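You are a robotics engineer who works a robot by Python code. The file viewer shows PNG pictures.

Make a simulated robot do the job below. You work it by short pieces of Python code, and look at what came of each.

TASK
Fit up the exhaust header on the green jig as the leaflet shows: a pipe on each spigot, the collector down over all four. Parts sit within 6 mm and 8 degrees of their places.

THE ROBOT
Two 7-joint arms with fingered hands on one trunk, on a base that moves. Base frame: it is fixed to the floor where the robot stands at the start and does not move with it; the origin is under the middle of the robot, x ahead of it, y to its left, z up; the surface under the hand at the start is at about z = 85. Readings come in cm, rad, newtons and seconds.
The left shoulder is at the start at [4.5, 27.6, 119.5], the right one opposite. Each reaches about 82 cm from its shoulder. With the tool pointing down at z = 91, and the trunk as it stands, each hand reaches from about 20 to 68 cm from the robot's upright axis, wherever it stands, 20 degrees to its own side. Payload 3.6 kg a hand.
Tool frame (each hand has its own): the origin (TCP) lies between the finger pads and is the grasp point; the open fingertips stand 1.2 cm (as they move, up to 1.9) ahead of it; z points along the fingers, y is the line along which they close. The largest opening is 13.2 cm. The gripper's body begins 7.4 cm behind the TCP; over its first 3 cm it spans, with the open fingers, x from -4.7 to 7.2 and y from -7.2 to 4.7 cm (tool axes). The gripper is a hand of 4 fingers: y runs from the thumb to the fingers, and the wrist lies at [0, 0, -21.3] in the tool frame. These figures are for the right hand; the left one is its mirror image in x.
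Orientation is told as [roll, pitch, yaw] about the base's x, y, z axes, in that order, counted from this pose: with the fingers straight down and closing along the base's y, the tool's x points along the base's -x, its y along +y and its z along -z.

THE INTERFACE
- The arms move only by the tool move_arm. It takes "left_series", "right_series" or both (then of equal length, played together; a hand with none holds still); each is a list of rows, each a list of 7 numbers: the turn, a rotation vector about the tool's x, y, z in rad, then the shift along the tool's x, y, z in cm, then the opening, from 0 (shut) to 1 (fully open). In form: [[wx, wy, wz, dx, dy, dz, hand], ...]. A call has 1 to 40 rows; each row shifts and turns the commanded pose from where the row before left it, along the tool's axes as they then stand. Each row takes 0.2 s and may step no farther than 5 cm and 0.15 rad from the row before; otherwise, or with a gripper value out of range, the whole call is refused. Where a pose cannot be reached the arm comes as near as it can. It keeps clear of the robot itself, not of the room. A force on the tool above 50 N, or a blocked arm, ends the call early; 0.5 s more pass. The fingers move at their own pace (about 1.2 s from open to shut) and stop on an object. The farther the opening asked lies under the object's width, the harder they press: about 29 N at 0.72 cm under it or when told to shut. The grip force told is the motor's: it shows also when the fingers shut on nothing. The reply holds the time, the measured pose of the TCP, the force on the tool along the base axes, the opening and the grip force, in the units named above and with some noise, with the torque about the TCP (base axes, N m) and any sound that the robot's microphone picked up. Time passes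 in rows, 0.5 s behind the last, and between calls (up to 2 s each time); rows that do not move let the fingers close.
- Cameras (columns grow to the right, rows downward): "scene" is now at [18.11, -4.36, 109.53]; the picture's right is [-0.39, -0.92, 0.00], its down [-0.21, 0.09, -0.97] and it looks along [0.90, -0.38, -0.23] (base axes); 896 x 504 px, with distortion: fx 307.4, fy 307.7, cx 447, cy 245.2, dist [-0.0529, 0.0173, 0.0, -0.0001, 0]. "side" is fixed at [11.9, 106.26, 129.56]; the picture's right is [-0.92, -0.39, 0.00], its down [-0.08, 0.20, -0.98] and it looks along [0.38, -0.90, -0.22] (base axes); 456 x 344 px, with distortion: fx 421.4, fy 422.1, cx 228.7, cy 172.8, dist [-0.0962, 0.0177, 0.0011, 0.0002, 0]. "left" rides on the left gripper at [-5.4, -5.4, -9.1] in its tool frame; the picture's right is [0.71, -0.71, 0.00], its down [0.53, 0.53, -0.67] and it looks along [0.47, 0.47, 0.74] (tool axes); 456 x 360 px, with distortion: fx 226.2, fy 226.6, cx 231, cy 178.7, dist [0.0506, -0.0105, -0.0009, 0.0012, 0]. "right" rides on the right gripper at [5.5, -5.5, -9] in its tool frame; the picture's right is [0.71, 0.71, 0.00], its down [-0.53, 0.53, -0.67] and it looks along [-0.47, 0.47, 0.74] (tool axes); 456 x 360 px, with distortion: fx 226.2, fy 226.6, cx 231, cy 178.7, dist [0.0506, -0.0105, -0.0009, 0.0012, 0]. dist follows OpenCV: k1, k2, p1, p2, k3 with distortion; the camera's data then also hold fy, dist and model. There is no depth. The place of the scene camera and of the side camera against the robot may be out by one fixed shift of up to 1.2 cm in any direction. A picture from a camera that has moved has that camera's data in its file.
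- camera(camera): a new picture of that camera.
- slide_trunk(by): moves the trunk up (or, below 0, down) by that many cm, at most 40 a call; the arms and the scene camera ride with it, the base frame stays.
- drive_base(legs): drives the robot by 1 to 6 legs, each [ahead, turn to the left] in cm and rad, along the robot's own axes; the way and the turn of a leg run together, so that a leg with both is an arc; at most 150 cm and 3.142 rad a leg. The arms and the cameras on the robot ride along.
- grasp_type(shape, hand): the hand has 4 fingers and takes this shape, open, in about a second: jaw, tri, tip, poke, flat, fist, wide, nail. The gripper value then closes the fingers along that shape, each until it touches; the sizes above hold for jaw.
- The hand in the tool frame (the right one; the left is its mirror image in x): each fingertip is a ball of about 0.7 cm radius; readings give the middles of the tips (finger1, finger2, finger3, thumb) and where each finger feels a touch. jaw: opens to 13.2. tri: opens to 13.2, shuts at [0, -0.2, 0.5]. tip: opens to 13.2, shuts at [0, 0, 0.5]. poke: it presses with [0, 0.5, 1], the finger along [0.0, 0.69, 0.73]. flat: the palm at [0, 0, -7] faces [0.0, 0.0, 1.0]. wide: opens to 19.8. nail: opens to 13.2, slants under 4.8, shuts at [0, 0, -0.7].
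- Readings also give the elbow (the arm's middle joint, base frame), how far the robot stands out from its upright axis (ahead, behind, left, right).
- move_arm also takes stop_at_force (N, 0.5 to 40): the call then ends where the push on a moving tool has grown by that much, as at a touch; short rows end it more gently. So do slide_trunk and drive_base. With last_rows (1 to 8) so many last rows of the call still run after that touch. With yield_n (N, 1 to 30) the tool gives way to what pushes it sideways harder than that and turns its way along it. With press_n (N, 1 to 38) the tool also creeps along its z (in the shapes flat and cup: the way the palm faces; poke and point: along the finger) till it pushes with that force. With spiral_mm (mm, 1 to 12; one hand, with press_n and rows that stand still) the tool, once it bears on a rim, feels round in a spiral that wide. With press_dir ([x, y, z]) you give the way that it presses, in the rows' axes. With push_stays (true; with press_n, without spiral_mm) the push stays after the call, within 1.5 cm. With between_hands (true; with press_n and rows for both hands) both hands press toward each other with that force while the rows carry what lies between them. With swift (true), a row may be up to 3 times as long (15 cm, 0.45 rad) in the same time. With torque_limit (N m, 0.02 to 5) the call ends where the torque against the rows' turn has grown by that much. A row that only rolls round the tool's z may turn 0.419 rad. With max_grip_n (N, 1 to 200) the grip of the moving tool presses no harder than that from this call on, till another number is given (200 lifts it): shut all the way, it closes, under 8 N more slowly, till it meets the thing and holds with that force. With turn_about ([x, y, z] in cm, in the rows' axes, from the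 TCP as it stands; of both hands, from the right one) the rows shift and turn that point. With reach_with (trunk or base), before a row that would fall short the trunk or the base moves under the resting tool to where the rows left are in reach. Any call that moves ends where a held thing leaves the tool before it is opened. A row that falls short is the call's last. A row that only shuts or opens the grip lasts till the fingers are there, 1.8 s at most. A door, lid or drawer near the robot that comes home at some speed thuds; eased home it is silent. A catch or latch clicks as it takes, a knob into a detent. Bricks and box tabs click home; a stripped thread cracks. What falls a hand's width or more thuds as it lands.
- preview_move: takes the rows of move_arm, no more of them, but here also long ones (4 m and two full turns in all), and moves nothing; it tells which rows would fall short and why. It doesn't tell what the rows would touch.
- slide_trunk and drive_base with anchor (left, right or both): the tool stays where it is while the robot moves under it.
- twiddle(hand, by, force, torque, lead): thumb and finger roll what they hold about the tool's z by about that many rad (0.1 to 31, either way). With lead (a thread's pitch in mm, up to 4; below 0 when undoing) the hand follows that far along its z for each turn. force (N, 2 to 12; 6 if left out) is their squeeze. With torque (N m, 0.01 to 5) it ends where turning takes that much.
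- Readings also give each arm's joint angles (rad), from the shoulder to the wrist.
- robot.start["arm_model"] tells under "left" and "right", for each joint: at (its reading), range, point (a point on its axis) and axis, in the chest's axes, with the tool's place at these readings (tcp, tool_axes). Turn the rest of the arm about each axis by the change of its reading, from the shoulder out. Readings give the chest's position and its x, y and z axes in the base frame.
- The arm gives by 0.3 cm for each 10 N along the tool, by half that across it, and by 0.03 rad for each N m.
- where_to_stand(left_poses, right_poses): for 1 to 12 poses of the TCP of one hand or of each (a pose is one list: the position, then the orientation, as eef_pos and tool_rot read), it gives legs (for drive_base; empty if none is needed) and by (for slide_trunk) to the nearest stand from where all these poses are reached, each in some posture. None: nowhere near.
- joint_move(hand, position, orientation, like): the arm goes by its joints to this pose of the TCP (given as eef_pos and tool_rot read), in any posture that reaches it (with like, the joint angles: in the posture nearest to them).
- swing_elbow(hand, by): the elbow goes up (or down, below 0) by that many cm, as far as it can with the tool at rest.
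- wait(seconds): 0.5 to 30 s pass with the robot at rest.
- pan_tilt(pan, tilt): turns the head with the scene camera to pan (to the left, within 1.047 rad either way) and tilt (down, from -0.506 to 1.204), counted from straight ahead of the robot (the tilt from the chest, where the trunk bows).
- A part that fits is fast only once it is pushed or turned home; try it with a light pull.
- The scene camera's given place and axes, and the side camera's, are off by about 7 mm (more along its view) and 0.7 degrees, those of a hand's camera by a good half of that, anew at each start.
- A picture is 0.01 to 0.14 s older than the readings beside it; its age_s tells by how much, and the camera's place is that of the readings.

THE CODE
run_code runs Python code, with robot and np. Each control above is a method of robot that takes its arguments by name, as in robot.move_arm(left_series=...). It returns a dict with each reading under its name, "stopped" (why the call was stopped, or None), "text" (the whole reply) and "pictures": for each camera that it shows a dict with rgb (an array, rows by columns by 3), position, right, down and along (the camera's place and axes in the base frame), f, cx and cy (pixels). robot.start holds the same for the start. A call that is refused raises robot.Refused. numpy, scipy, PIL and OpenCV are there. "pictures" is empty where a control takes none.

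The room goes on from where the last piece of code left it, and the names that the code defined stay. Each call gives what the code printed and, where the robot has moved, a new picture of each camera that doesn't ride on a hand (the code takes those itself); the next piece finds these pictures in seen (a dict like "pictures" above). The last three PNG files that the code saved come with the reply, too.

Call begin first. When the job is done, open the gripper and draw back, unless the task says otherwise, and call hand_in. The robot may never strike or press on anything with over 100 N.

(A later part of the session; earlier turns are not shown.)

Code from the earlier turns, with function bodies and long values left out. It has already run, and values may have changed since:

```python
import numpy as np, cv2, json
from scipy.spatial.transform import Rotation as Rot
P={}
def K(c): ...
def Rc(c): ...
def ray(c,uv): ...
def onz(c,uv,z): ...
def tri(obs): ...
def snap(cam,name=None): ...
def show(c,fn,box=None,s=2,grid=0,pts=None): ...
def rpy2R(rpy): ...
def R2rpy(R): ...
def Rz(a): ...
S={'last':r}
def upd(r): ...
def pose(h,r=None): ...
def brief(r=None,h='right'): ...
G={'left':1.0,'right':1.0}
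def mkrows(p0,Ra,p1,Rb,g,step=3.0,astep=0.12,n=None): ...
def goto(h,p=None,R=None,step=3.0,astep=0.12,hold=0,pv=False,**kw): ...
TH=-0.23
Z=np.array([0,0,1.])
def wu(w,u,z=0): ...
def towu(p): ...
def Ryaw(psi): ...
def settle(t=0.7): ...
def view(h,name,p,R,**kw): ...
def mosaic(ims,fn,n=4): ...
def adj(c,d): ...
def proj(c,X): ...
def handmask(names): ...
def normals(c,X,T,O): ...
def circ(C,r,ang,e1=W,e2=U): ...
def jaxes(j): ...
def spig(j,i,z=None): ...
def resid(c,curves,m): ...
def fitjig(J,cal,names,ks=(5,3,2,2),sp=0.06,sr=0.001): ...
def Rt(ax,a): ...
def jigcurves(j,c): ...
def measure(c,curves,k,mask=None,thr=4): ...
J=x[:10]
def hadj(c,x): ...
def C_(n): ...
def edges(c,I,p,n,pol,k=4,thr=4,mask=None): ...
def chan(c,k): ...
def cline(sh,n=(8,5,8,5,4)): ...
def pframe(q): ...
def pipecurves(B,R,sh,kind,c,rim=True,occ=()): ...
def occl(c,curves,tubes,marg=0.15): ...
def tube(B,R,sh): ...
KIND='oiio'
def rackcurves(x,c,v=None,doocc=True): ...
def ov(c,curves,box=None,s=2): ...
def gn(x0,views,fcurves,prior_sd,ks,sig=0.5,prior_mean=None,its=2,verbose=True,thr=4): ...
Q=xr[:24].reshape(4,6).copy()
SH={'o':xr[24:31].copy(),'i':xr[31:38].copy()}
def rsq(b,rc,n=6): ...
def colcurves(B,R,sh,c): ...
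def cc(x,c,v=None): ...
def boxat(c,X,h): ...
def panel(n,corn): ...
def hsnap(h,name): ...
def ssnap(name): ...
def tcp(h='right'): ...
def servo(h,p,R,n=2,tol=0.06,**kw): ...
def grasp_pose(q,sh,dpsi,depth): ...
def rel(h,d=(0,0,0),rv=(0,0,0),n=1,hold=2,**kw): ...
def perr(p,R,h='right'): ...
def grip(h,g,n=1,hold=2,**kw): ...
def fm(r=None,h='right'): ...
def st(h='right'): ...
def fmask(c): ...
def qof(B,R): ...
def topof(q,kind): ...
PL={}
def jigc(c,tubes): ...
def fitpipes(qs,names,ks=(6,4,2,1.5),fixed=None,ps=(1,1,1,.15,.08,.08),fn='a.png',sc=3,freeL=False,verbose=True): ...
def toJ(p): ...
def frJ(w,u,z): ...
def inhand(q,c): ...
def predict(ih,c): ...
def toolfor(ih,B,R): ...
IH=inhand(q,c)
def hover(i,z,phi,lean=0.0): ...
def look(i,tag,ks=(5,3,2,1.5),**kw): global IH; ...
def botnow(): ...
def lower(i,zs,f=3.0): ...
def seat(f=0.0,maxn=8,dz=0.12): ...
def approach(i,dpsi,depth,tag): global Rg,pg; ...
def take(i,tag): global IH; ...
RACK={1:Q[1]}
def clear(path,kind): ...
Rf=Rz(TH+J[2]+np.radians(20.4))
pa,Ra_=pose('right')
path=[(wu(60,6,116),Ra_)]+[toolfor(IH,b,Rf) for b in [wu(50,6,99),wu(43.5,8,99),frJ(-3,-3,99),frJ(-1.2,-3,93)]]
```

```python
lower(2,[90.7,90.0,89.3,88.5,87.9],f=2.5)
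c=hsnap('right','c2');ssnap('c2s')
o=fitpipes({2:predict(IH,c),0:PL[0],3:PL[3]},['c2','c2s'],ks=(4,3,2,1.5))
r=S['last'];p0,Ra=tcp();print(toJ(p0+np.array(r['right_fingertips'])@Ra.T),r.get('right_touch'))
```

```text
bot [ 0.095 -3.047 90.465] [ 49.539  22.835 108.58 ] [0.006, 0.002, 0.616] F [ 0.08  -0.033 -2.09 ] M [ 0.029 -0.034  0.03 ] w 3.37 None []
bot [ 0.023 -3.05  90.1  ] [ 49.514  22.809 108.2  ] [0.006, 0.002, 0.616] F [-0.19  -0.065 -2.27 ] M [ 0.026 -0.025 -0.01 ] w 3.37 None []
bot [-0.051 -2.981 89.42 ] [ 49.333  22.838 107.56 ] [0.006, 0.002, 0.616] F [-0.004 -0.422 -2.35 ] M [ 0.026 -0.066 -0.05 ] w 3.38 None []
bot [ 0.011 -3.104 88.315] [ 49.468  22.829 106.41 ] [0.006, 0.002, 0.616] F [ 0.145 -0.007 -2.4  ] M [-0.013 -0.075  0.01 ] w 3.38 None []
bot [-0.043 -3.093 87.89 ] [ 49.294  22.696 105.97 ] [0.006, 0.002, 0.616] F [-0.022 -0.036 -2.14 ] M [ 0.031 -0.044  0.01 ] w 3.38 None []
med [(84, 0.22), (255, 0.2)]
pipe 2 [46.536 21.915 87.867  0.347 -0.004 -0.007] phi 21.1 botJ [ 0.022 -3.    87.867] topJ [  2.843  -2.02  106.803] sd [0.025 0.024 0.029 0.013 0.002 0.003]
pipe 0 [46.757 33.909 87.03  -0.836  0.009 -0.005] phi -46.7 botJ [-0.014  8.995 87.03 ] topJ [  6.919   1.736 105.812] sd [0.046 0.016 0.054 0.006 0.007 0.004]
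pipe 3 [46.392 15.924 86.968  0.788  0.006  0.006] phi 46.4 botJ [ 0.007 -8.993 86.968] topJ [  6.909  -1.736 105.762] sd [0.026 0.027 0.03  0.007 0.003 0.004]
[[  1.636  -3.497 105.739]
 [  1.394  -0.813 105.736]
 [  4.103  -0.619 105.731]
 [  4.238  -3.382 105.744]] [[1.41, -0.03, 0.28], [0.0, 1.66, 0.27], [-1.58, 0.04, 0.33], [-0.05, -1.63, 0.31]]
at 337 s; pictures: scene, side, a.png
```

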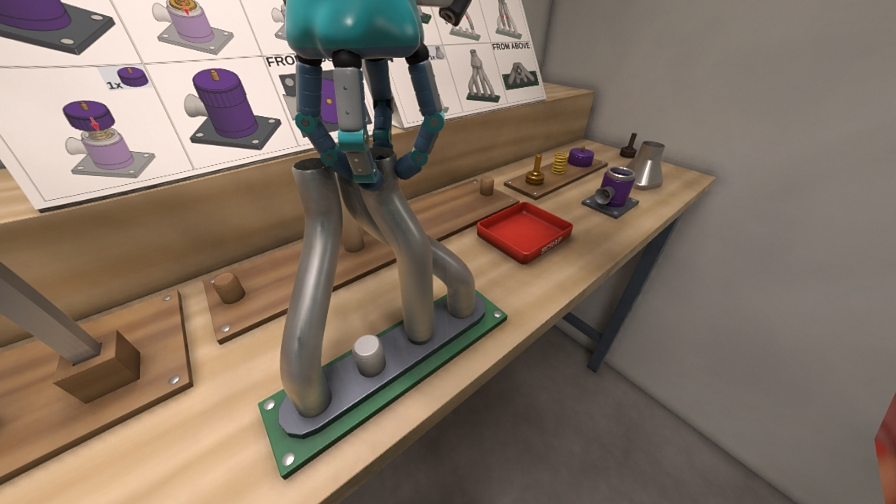

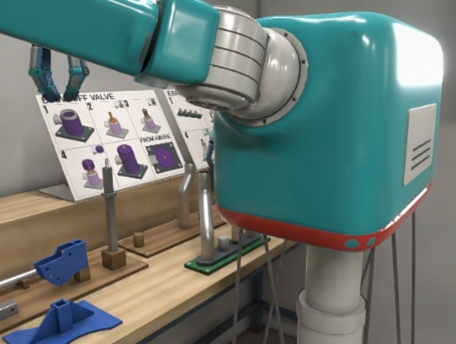

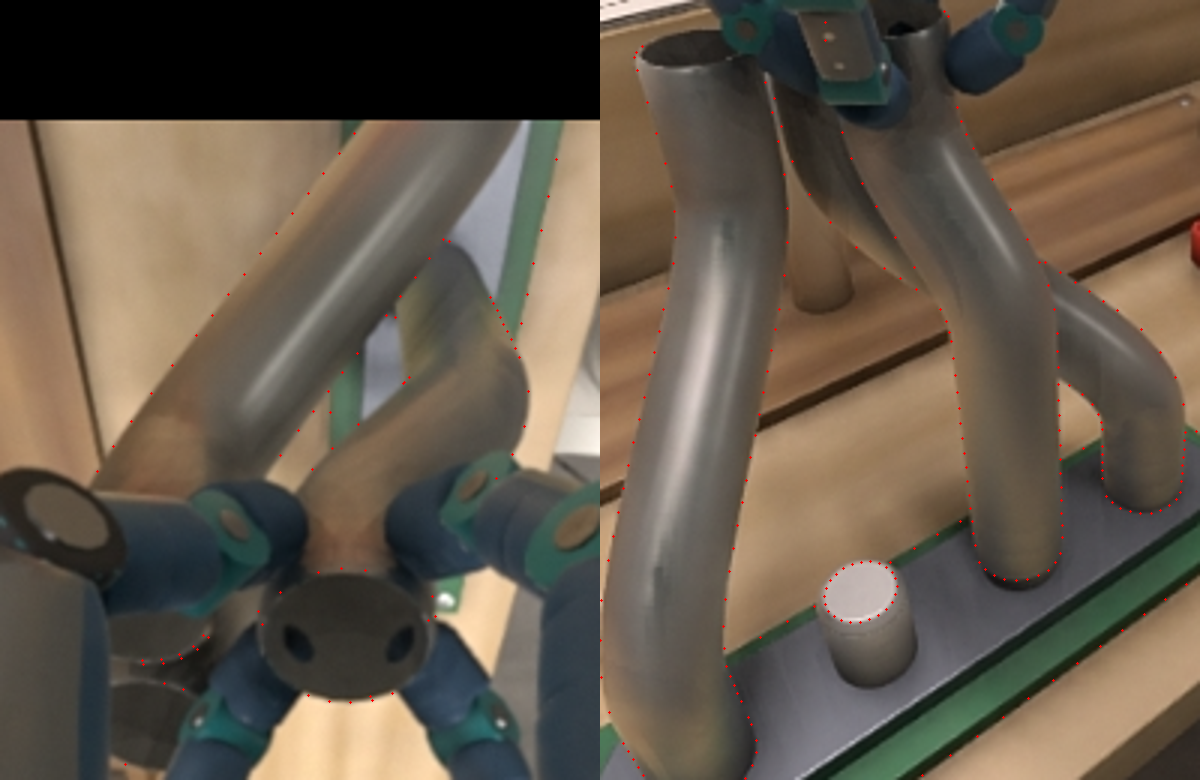

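```python
r=grip('right',0.2,n=2,hold=1);st()
for g in [0.215,0.23,0.245,0.26,0.28]:
    r=grip('right',g,n=2,hold=3);print(g,r['right_grasp_force'],end=' ');st()
print(r.get('right_touch'),r['right_fingertips'])
r=rel('right',Z*2.5,n=5,hold=2,stop_at_force=3);st()
grip('right',0.42)
r=rel('right',Z*4,n=2,hold=4);hsnap('right','c3');ssnap('c3s')
o[2][2]=87.0
PL.update(fitpipes(o,['c3','c3s'],ks=(6,4,2,1.5)))
```

```text
[ 49.294  22.696 105.97 ] [0.006, 0.002, 0.616] F [ 0.157 -0.056 -2.15 ] M [ 0.038 -0.032  0.   ] w 3.38 None []
0.215 21.6 [ 49.294  22.696 105.97 ] [0.006, 0.002, 0.616] F [-0.022 -0.169 -2.39 ] M [ 0.017 -0.027  0.   ] w 3.36 None []
0.23 10.1 [ 49.292  22.705 105.97 ] [0.006, 0.002, 0.616] F [ 0.057 -0.11  -2.24 ] M [ 0.014 -0.058  0.   ] w 3.3 None []
0.245 0.0 [ 49.362  22.886 106.17 ] [0.007, 0.003, 0.616] F [-0.083 -0.173 -1.27 ] M [-0.007 -0.012 -0.01 ] w 3.28 None []
0.26 0.1 [ 49.367  22.867 106.14 ] [0.006, 0.003, 0.616] F [ 0.062 -0.263 -1.58 ] M [ 0.002 -0.01  -0.02 ] w 3.44 None []
0.28 0.1 [ 49.377  22.869 106.18 ] [0.006, 0.003, 0.616] F [ 0.133 -0.174 -0.95 ] M [-0.012  0.007 -0.03 ] w 3.64 None []
[[1.44, 0.01, 0.27], [-0.04, 1.48, 0.36], [-1.6, 0.03, 0.37], [-0.02, -1.65, 0.51]] [[2.09, 0.0, 0.29], [0.03, 2.03, 0.28], [-2.23, -0.01, 0.48], [0.0, -2.31, 0.38]]
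[ 49.333  22.838 108.73 ] [0.007, 0.003, 0.616] F [-0.208 -0.254 -0.3  ] M [ 0.014 -0.017 -0.02 ] w 3.64 None []
med [(186, 0.26), (273, 0.21)]
pipe 2 [46.57  21.938 86.941  0.302 -0.001 -0.   ] phi 18.5 botJ [ 0.056 -2.977 86.941] topJ [  2.975  -1.993 105.862] sd [0.024 0.024 0.028 0.012 0.002 0.003]
pipe 0 [46.821 33.924 86.906 -0.834  0.008 -0.004] phi -46.6 botJ [ 0.049  9.012 86.906] topJ [  6.973   1.779 105.702] sd [0.027 0.016 0.033 0.006 0.003 0.003]
pipe 3 [46.416 15.914 86.995  0.778  0.003  0.016] phi 45.8 botJ [ 0.032 -9.002 86.995] topJ [  6.959  -1.626 105.734] sd [0.025 0.023 0.028 0.006 0.003 0.003]
at 349 s; pictures: scene, side, a.png
```

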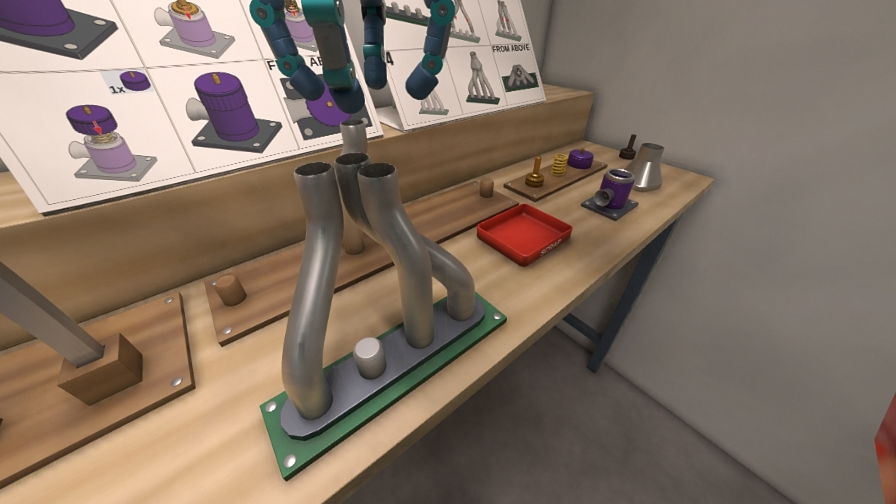

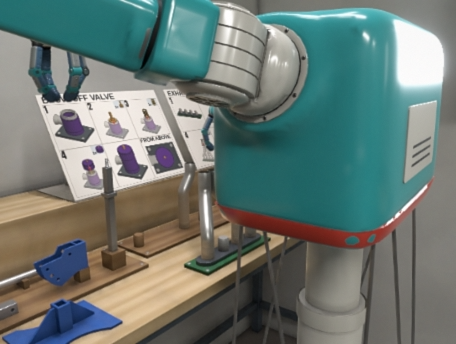

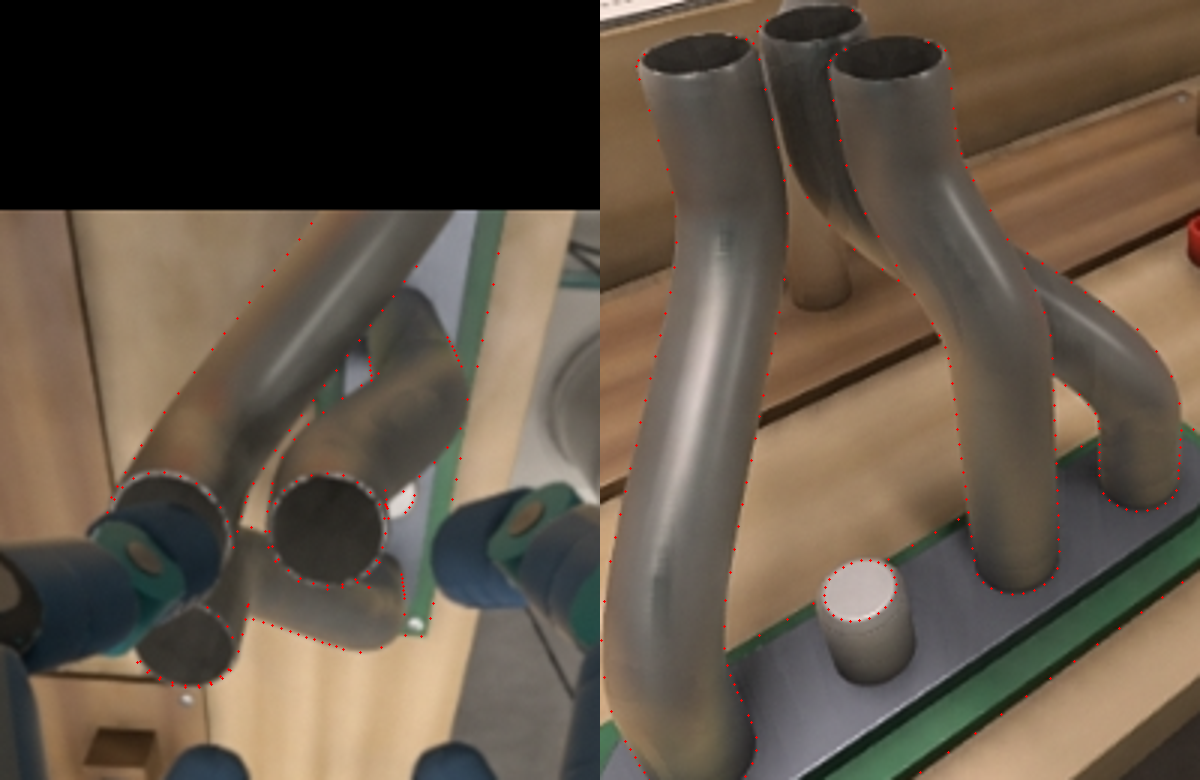

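```python
upd(robot.pan_tilt(pan=-0.4,tilt=0.55))
approach(1,-45+20.4,1.1,'g8')
```

```text
[ 67.393  16.373 104.327] [ 0.    -0.    -2.245]
err [ 0.017  0.056 -0.018] [ 0.    -0.    -0.005]
[ 67.514  16.465 108.25 ] [0.0, 0.0, -2.25] F [-0.042 -0.041 -0.02 ] M [-0.002  0.01  -0.03 ] w 5.45 None []
at 358 s; pictures: scene, side, a.png
```

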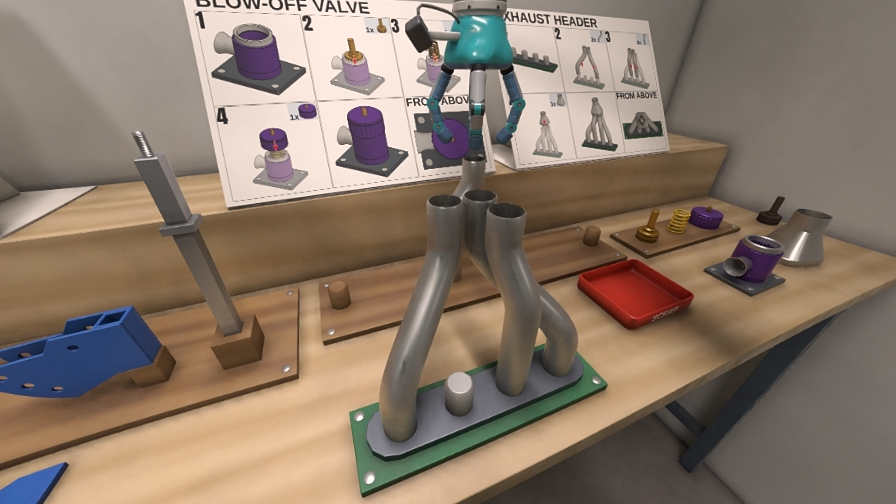

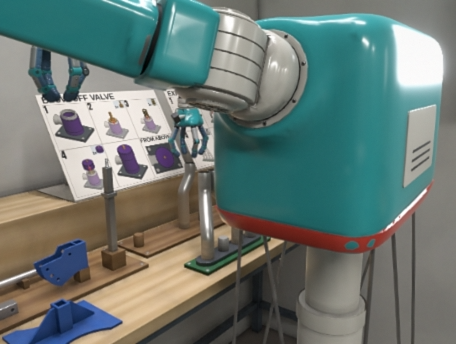

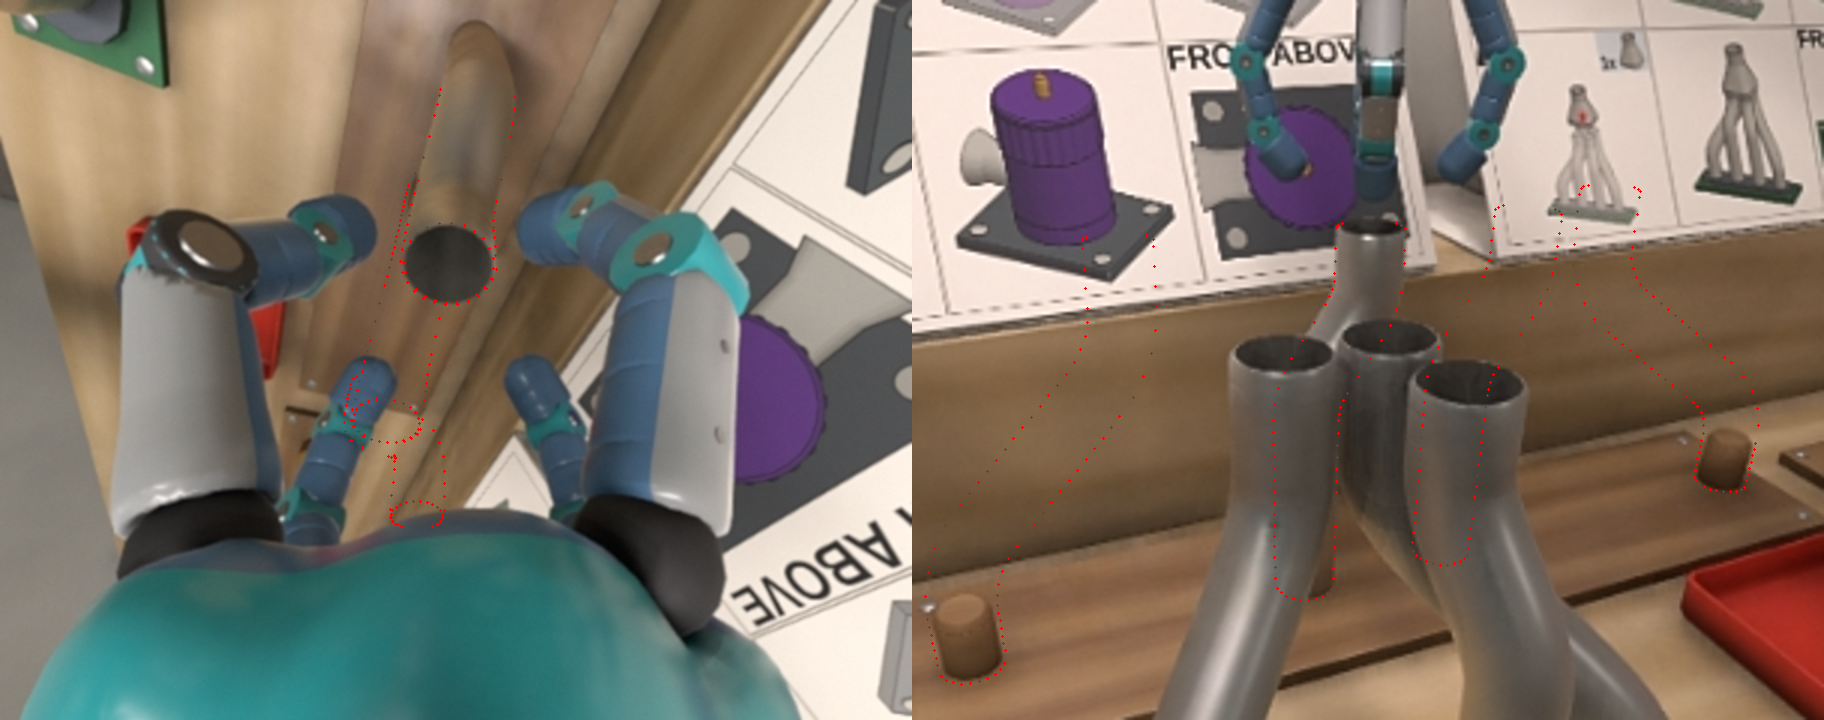

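```python
ok=take(1,'g9');print(ok)
RACK={}
Rf=Rz(TH+J[2]-np.radians(20.4));pa,Ra_=pose('right')
path=[(wu(62,8,116),Ra_)]+[toolfor(IH,b,Rf) for b in [wu(50,8,99),wu(41.8,12,99),frJ(-5,2,99),frJ(-4,4,98),frJ(-1.2,3.8,93)]]
print(clear(path,'i'));print([towu(p) for p,R in path])
```

```text
[ 67.214  16.477 104.25 ] [0.0, 0.0, -2.252] F [0.114 0.345 0.29 ] M [-0.031  0.003  0.02 ] w 5.45 None []
[ 0.066  0.048 -0.023] [ 0.432 -0.041 -4.96 ] [21.67, 36.34, 128.88]
[ 67.34   16.465 104.5  ] [0.0, 0.0, -2.252] F [0.28  0.076 0.12 ] M [-0.007 -0.012  0.   ] w 3.42 None []
[[1.94, -0.03, 0.31], [-0.03, 1.91, 0.35], [-1.92, 0.05, 0.33], [0.02, -2.02, 0.24]] [[1.54, -0.06, 0.29], [-0.02, 1.49, 0.31], [-1.58, -0.03, 0.29], [0.08, -1.59, 0.29]] 29.3
[ 67.362  16.502 104.92 ] [0.0, 0.0, -2.252] F [ 0.317  0.269 -2.21 ] M [-0.022 -0.036 -0.02 ] w 3.42 None []
[ 67.532  16.387 106.3  ] [0.0, 0.0, -2.252] F [ 0.033  0.429 -1.79 ] M [-0.054 -0.033  0.01 ] w 3.42 None []
[ 67.323  16.492 107.8  ] [0.0, -0.002, -2.252] F [ 0.018 -0.119 -1.92 ] M [-0.058 -0.014  0.   ] w 3.42 None []
[ 67.444  16.326 109.43 ] [0.0, 0.0, -2.252] F [ 0.006 -0.112 -2.39 ] M [-0.022 -0.036 -0.05 ] w 3.42 None []
[ 67.405  16.45  112.3  ] [0.0, 0.0, -2.25] F [ 0.056  0.198 -2.29 ] M [-0.068  0.025  0.   ] w 3.42 None []
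True
[np.float64(10.49), np.float64(7.58), np.float64(5.86), np.float64(2.01), np.float64(4.09), np.float64(1.32)]
[array([ 62.,   8., 116.]), array([ 52.857,   6.847, 117.399]), array([ 44.657,  10.847, 117.399]), array([ 44.479,  25.869, 117.399]), array([ 45.522,  27.847, 116.399]), array([ 48.317,  27.587, 111.399])]
at 373 s; pictures: scene, side
```

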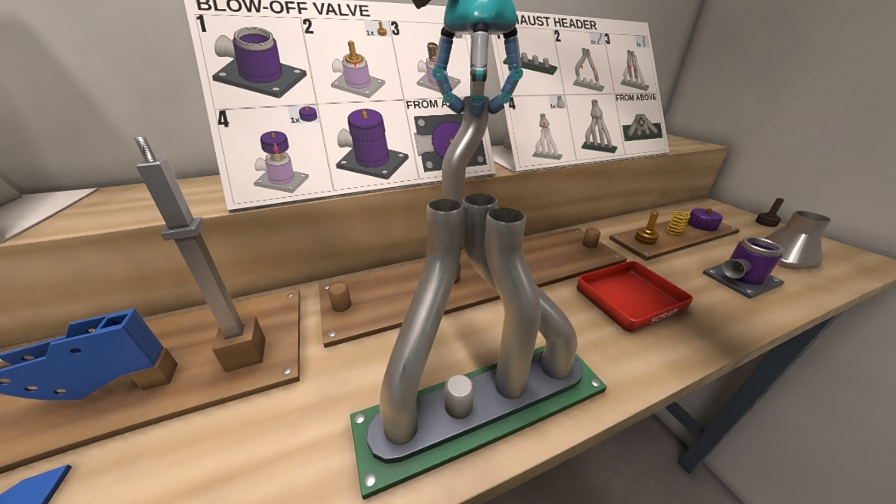

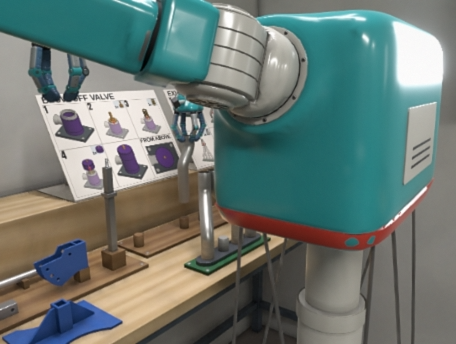

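```python
def pvpath(path,h='right'):
    p0,Ra=pose(h);rows=[]
    for p,R in path: rows+=mkrows(p0,Ra,p,R,G[h],4.5,0.14);p0,Ra=p,R
    t=robot.preview_move(**{h+'_series':rows})['text'];print(len(rows),t[:600]);return t.startswith('every row')
if pvpath(path):
    for p,R in path:
        r=goto('right',p,R,step=1.8,astep=0.09);print(towu(pose('right')[0]-p),r['right_joint angles'])
        if r['stopped'] or np.linalg.norm(pose('right')[0]-p)>0.8: break
    upd(robot.pan_tilt(pan=-0.6,tilt=0.7));settle(0.7);st()
    q=look(1,'d0',ks=(10,6,4,2,1.5));print(IH)
```

```text
22 every row is in reach
right fingertips at the last pose, as now bent (base frame): [[52.4, 17.5, 111.2], [55.0, 16.8, 111.2], [54.3, 14.2, 111.2], [51.7, 14.8, 111.2]]
[-0.075  0.183  0.14 ] [1.433, 1.173, -1.21, 1.607, 1.712, -1.627, 1.196]
[ 0.03  -0.287  0.051] [1.354, 1.414, -1.098, 1.99, 1.787, -1.634, 0.133]
[0.134 0.247 0.001] [1.36, 1.477, -1.042, 2.327, 1.866, -1.587, 0.417]
[-0.146  0.03  -0.169] [1.559, 0.946, -1.14, 2.234, 1.81, -1.607, 0.871]
[ 0.278 -0.054  0.091] [1.56, 0.874, -1.168, 2.166, 1.772, -1.602, 0.867]
[ 0.081 -0.099  0.001] [1.468, 0.843, -1.246, 2.1, 1.637, -1.557, 0.794]
[ 48.18   27.365 111.48 ] [-0.004, -0.006, -1.045] F [ 0.175 -0.134 -2.39 ] M [-0.057 -0.065 -0.02 ] w 3.42 None []
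pred botJ [-1.267  3.436 93.103] [-0.379 -0.002  0.007]
med [(46, 0.09), (103, 0.12)]
pipe 1 [45.431 28.29  93.296 -0.325 -0.012  0.004] phi -17.4 botJ [-1.219  3.349 93.296] topJ [  1.523   2.495 112.25 ] sd [0.035 0.022 0.041 0.007 0.002 0.002]
(array([ 2.696, -1.309, 18.208]), array([[-0.882,  0.471,  0.005],
       [ 0.471,  0.882, -0.01 ],
       [-0.009, -0.006, -1.   ]]))
at 385 s; pictures: scene, side, a.png
```

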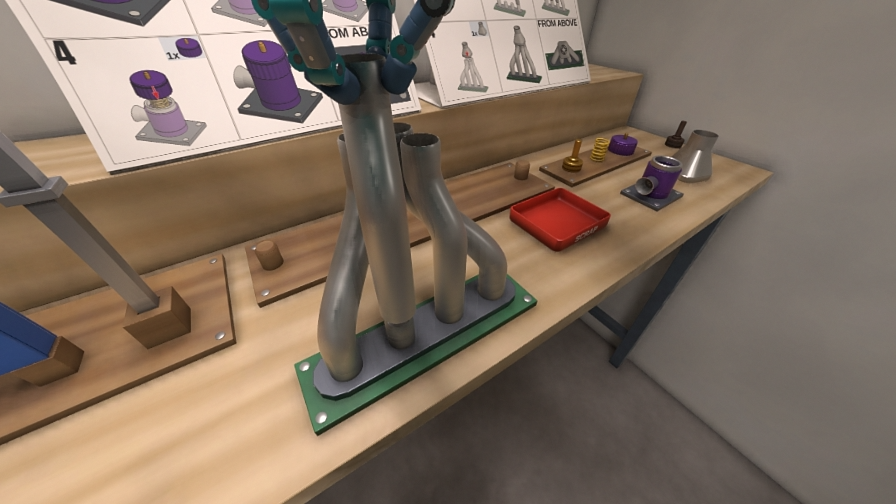

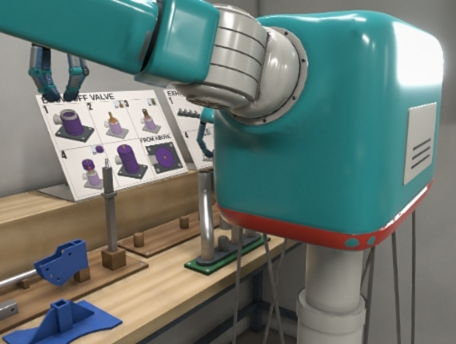

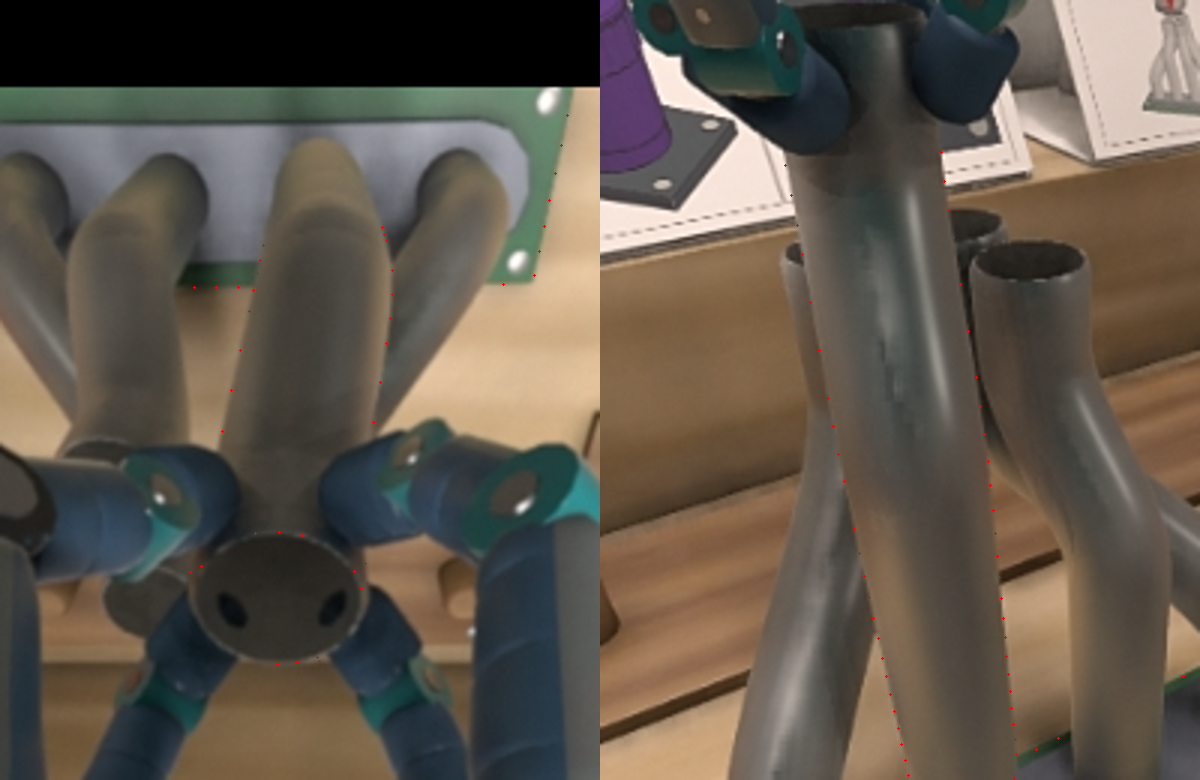

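```python
def fmask(c):
    I=cv2.GaussianBlur(c['rgb'].astype(np.float32),(0,0),0.8);m=(((I[...,2]-I[...,0])/(I[...,2]+I[...,0]+10))>0.14).astype(np.uint8)
    m=cv2.morphologyEx(m,cv2.MORPH_OPEN,np.ones((3,3),np.uint8));m=cv2.dilate(m,np.ones((7,7),np.uint8))>0
    if c.get('cam') in('right','left'): m[250:]=True;m[118:250,65:150]=True;m[118:250,285:350]=True
    return m
q=look(1,'d0b',fn=None)
hover(1,91.0,-20.4);st();q=look(1,'d1');print(IH)
```

```text
pred botJ [-1.219  3.349 93.296] [-0.325 -0.012  0.004]
med [(54, 0.14), (103, 0.11)]
pipe 1 [45.429 28.288 93.29  -0.323 -0.011  0.004] phi -17.3 botJ [-1.221  3.348 93.29 ] topJ [  1.531   2.5   112.243] sd [0.033 0.021 0.039 0.007 0.002 0.002]
[ 49.58   26.912 109.03 ] [-0.01, 0.01, -1.1] F [ 0.261 -0.062 -2.   ] M [ 0.014 -0.017  0.02 ] w 3.42 None []
pred botJ [-0.182  3.174 90.907] [-0.378  0.004 -0.004]
med [(49, 0.15), (103, 0.09)]
pipe 1 [46.408 28.024 90.905 -0.382  0.005 -0.002] phi -20.7 botJ [-0.237  3.105 90.905] topJ [  2.752   1.968 109.807] sd [0.034 0.022 0.042 0.007 0.002 0.002]
(array([ 2.681, -1.4  , 18.217]), array([[-0.883,  0.469,  0.005],
       [ 0.468,  0.883, -0.008],
       [-0.008, -0.005, -1.   ]]))
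at 387 s; pictures: scene, side, a.png
```

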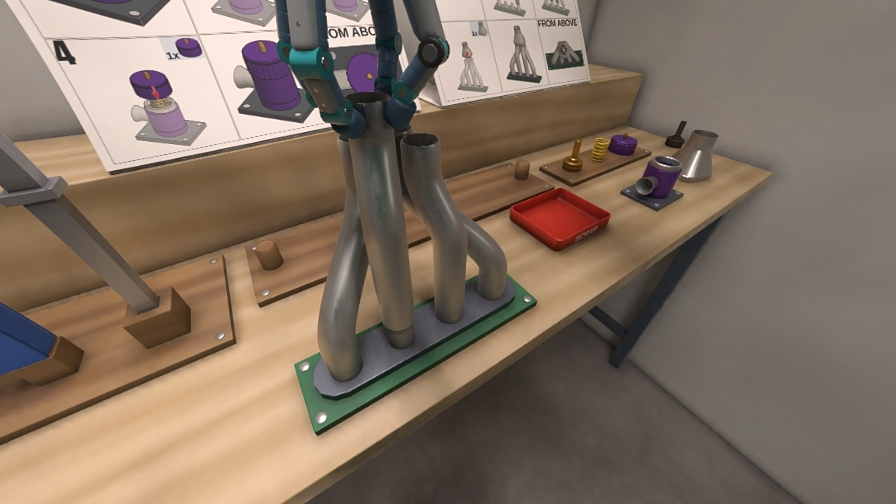

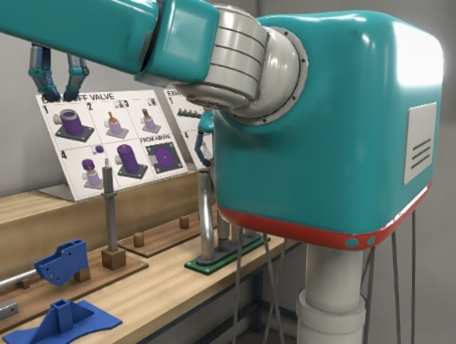

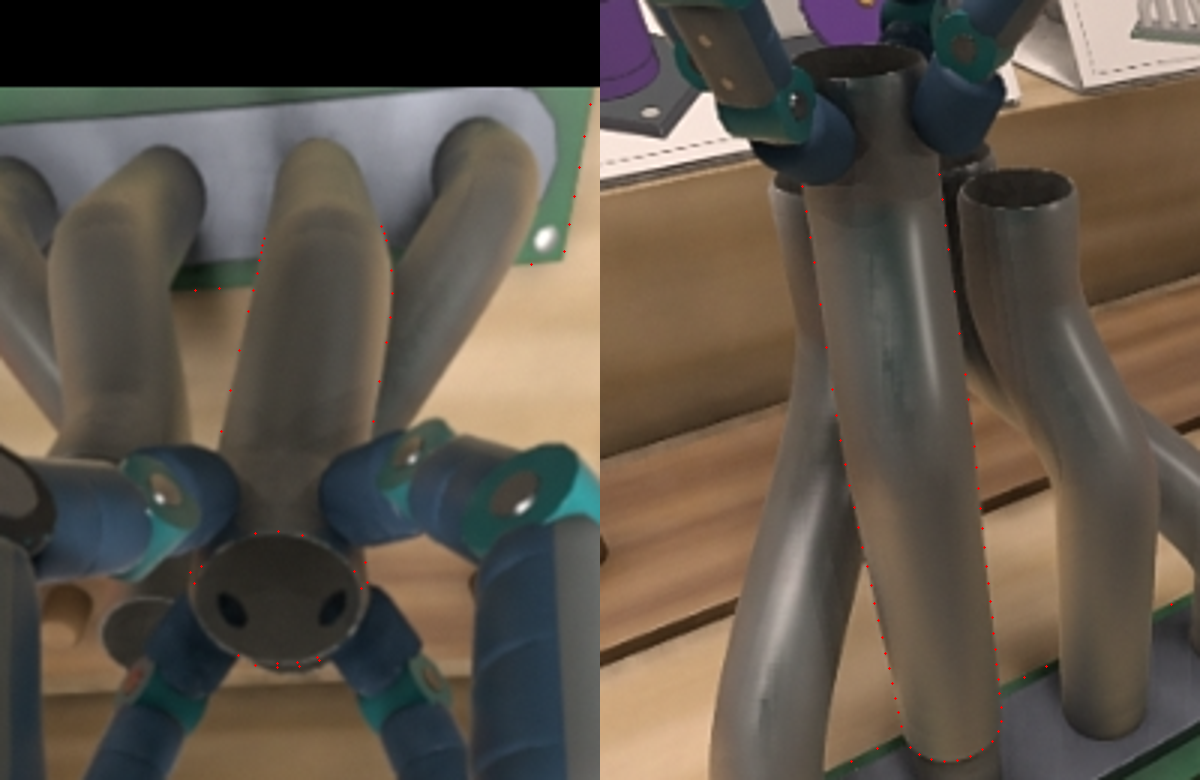

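```python
lower(1,[90.7,90.0,89.3,88.5,87.95],f=2.5)
c=hsnap('right','d2');ssnap('d2s')
o=fitpipes({1:predict(IH,c),0:PL[0],2:PL[2],3:PL[3]},['d2','d2s'],ks=(4,3,2,1.5))
r=S['last'];p0,Ra=tcp();print(toJ(p0+np.array(r['right_fingertips'])@Ra.T),r.get('right_touch'))
```

```text
bot [-0.044  2.917 90.745] [ 49.636  26.719 108.88 ] [-0.01, 0.01, -1.1] F [-0.129  0.155 -2.15 ] M [-0.042 -0.041  0.   ] w 3.42 None []
bot [-0.001  3.191 90.05 ] [ 49.751  26.972 108.2  ] [-0.01, 0.01, -1.1] F [ 0.132 -0.257 -2.09 ] M [-0.039 -0.009  0.01 ] w 3.42 None []
bot [-0.116  3.012 89.101] [ 49.66   26.746 107.23 ] [-0.01, 0.012, -1.1] F [-0.005  0.019 -2.39 ] M [-0.052 -0.084  0.   ] w 3.42 None []
bot [ 0.008  2.853 88.581] [ 49.765  26.606 106.7  ] [-0.01, 0.012, -1.1] F [-0.266 -0.093 -2.09 ] M [ 0.029 -0.034 -0.03 ] w 3.42 None []
bot [ 0.096  3.169 87.999] [ 49.884  26.973 106.22 ] [-0.012, 0.012, -1.1] F [-0.382  0.27  -2.26 ] M [-0.031  0.003 -0.02 ] w 3.42 None []
med [(209, 0.2), (263, 0.12)]
pipe 1 [46.643 27.953 88.029 -0.382  0.014  0.003] phi -20.7 botJ [-0.     3.038 88.029] topJ [  3.171   2.011 106.908] sd [0.031 0.022 0.038 0.008 0.002 0.002]
pipe 0 [46.797 33.936 87.011 -0.829  0.005 -0.008] phi -46.3 botJ [ 0.025  9.024 87.011] topJ [  6.932   1.755 105.799] sd [0.023 0.017 0.037 0.007 0.006 0.003]
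pipe 2 [46.562 21.955 86.986  0.29   0.001 -0.001] phi 17.9 botJ [ 0.048 -2.96  86.986] topJ [  3.017  -2.023 105.902] sd [0.022 0.021 0.037 0.012 0.002 0.002]
pipe 3 [46.414 15.943 87.035  0.761 -0.001  0.019] phi 44.8 botJ [ 0.03  -8.974 87.035] topJ [  7.     -1.667 105.785] sd [0.025 0.032 0.05  0.015 0.006 0.006]
[[  1.917   3.5   105.878]
 [  4.674   3.305 105.791]
 [  4.528   0.657 105.81 ]
 [  1.694   0.744 105.948]] [[1.61, -0.01, 0.28], [-0.11, 1.54, 0.32], [-1.6, 0.01, 0.32], [0.02, -1.62, 0.34]]
at 394 s; pictures: scene, side, a.png
```

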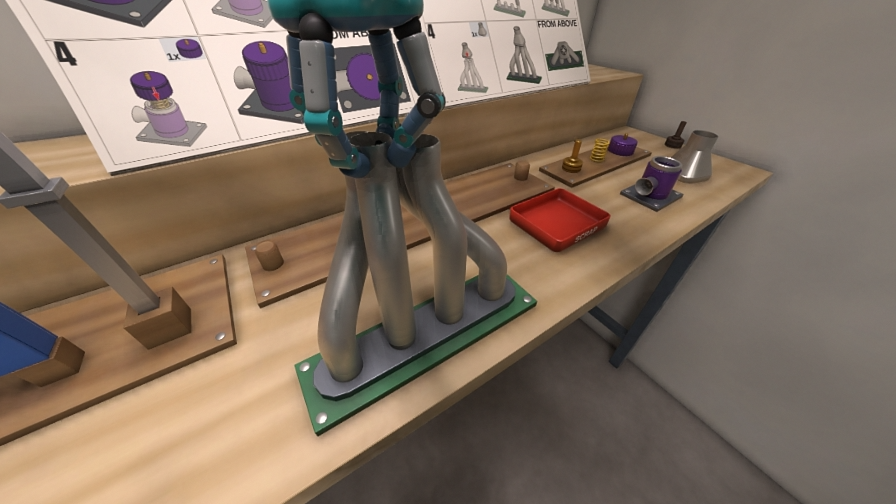

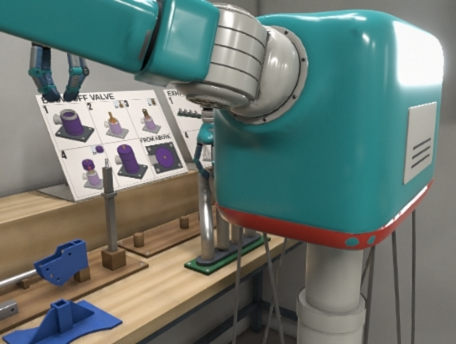

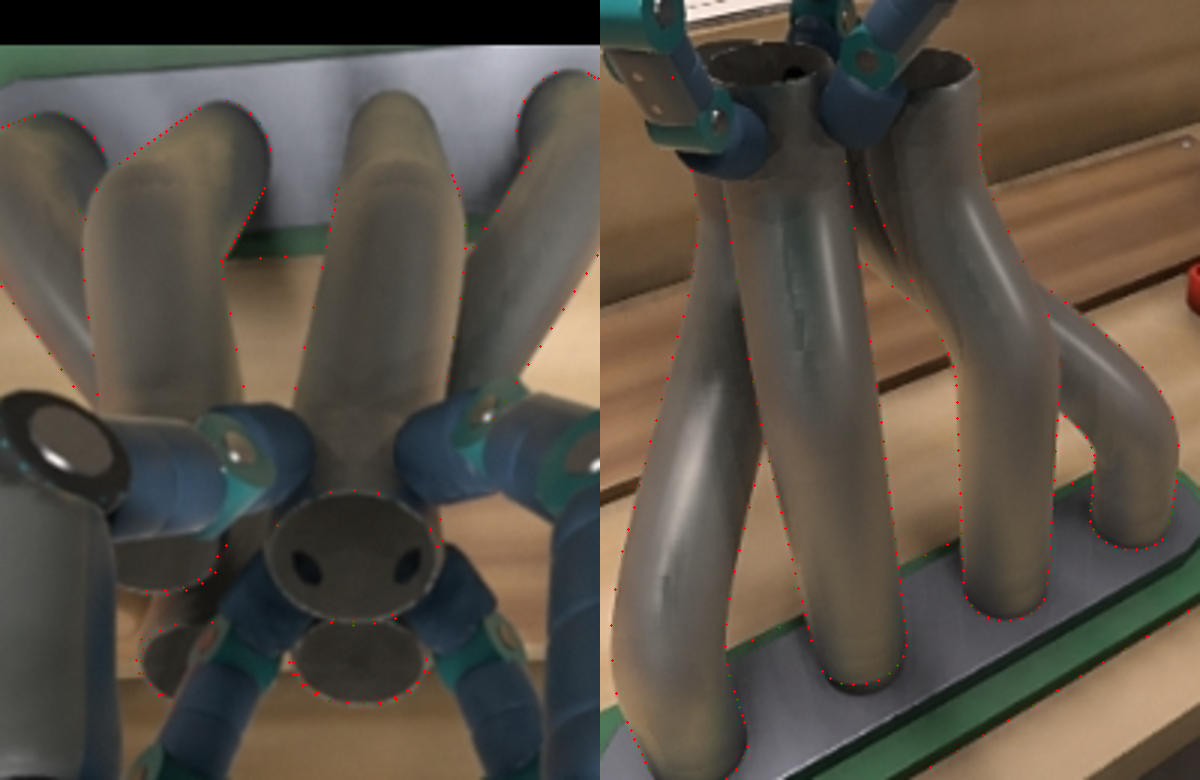

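```python
a,b=jaxes(J);rel('right',-0.15*a-0.12*b-0.1*Z,hold=3);print(toJ(botnow()));st()
r=grip('right',0.2,n=2,hold=1)
for g in [0.23,0.26,0.285,0.305]:
    r=grip('right',g,n=2,hold=3);print(g,r['right_grasp_force'],end=' ');st()
print(r.get('right_touch'),r['right_fingertips'])
r=rel('right',Z*2.5,n=5,hold=2,stop_at_force=3);st()
grip('right',0.15)
o[1][2]=87.0
view('right','e0',frJ(7,0,116),Ryaw(-0.8));ssnap('e0s')
view('right','e1',frJ(5,2,116),Ryaw(0.8));view('right','e2',frJ(5,-2,116),Ryaw(-2.3))
PL.update(fitpipes(o,['e0','e1','e2','e0s'],ks=(5,3,2,1.5),freeL=True))
```

```text
[-0.13   2.909 87.786]
[ 49.589  26.657 105.95 ] [-0.01, 0.013, -1.102] F [-0.182  0.296 -2.02 ] M [ 0.023 -0.056 -0.03 ] w 3.42 None []
0.23 16.2 [ 49.579  26.655 105.96 ] [-0.01, 0.013, -1.102] F [-0.102  0.346 -2.24 ] M [ 0.048 -0.03   0.03 ] w 3.42 None []
0.26 0.1 [ 49.579  26.655 105.97 ] [-0.013, 0.012, -1.1] F [ 0.067  0.283 -1.83 ] M [-0.031  0.003  0.   ] w 3.51 None []
0.285 0.1 [ 49.579  26.655 105.96 ] [-0.013, 0.012, -1.1] F [-0.263  0.247 -1.89 ] M [ 0.054  0.033 -0.02 ] w 3.81 None []
0.305 0.0 [ 49.54   26.646 106.06 ] [-0.012, 0.012, -1.1] F [-0.183  0.255 -1.05 ] M [-0.029  0.034  0.   ] w 3.85 None []
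[[1.45, 0.04, 0.34], [-0.07, 1.51, 0.34], None, None] [[2.04, 0.02, 0.34], [0.01, 2.19, 0.4], [-2.3, -0.04, 0.38], [-0.02, -2.21, 0.42]]
[ 49.51   26.731 108.48 ] [-0.013, 0.012, -1.1] F [-0.039 -0.184  0.48 ] M [-0.031  0.003 -0.03 ] w 3.93 None []
e0 [ 53.47   24.598 116.46 ] [0.003, -0.004, -1.032] [1.522, 0.918, -1.183, 1.929, 1.728, -1.63, 0.565] [ 5.508 -5.452 -9.022]
e1 [ 51.692  26.667 115.72 ] [0.005, 0.005, 0.575] [1.47, 0.845, -1.131, 1.963, 1.689, -1.667, -0.948] [ 5.508 -5.452 -9.022]
e2 [ 51.557  23.03  115.97 ] [0.004, 0.002, -2.526] [1.583, 1.012, -1.276, 2.028, 1.775, -1.543, 2.072] [ 5.508 -5.452 -9.022]
med [(209, 0.25), (207, 0.35), (213, 0.24), (298, 0.17)]
pipe 1 [46.78  27.922 86.821 -0.332 -0.013  0.005] phi -17.8 botJ [ 0.137  3.011 86.821] topJ [  2.844   2.143 105.779] sd [0.034 0.022 0.044 0.008 0.004 0.002]
pipe 0 [46.795 33.929 86.971 -0.836  0.013 -0.008] phi -46.7 botJ [ 0.023  9.017 86.971] topJ [  7.038   1.697 105.699] sd [0.039 0.018 0.05  0.005 0.004 0.004]
pipe 2 [46.628 21.916 86.862  0.255 -0.013  0.002] phi 15.9 botJ [ 0.114 -2.997 86.862] topJ [  2.859  -2.114 105.814] sd [0.034 0.027 0.041 0.014 0.004 0.003]
pipe 3 [46.386 15.942 86.999  0.775  0.008  0.013] phi 45.7 botJ [ 0.001 -8.975 86.999] topJ [  7.046  -1.687 105.729] sd [0.031 0.028 0.042 0.006 0.004 0.004]
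L,H [ 9.79  18.876  3.245 18.983] [0.073 0.039 0.05  0.031]
at 417 s; pictures: scene, side, a.png
```

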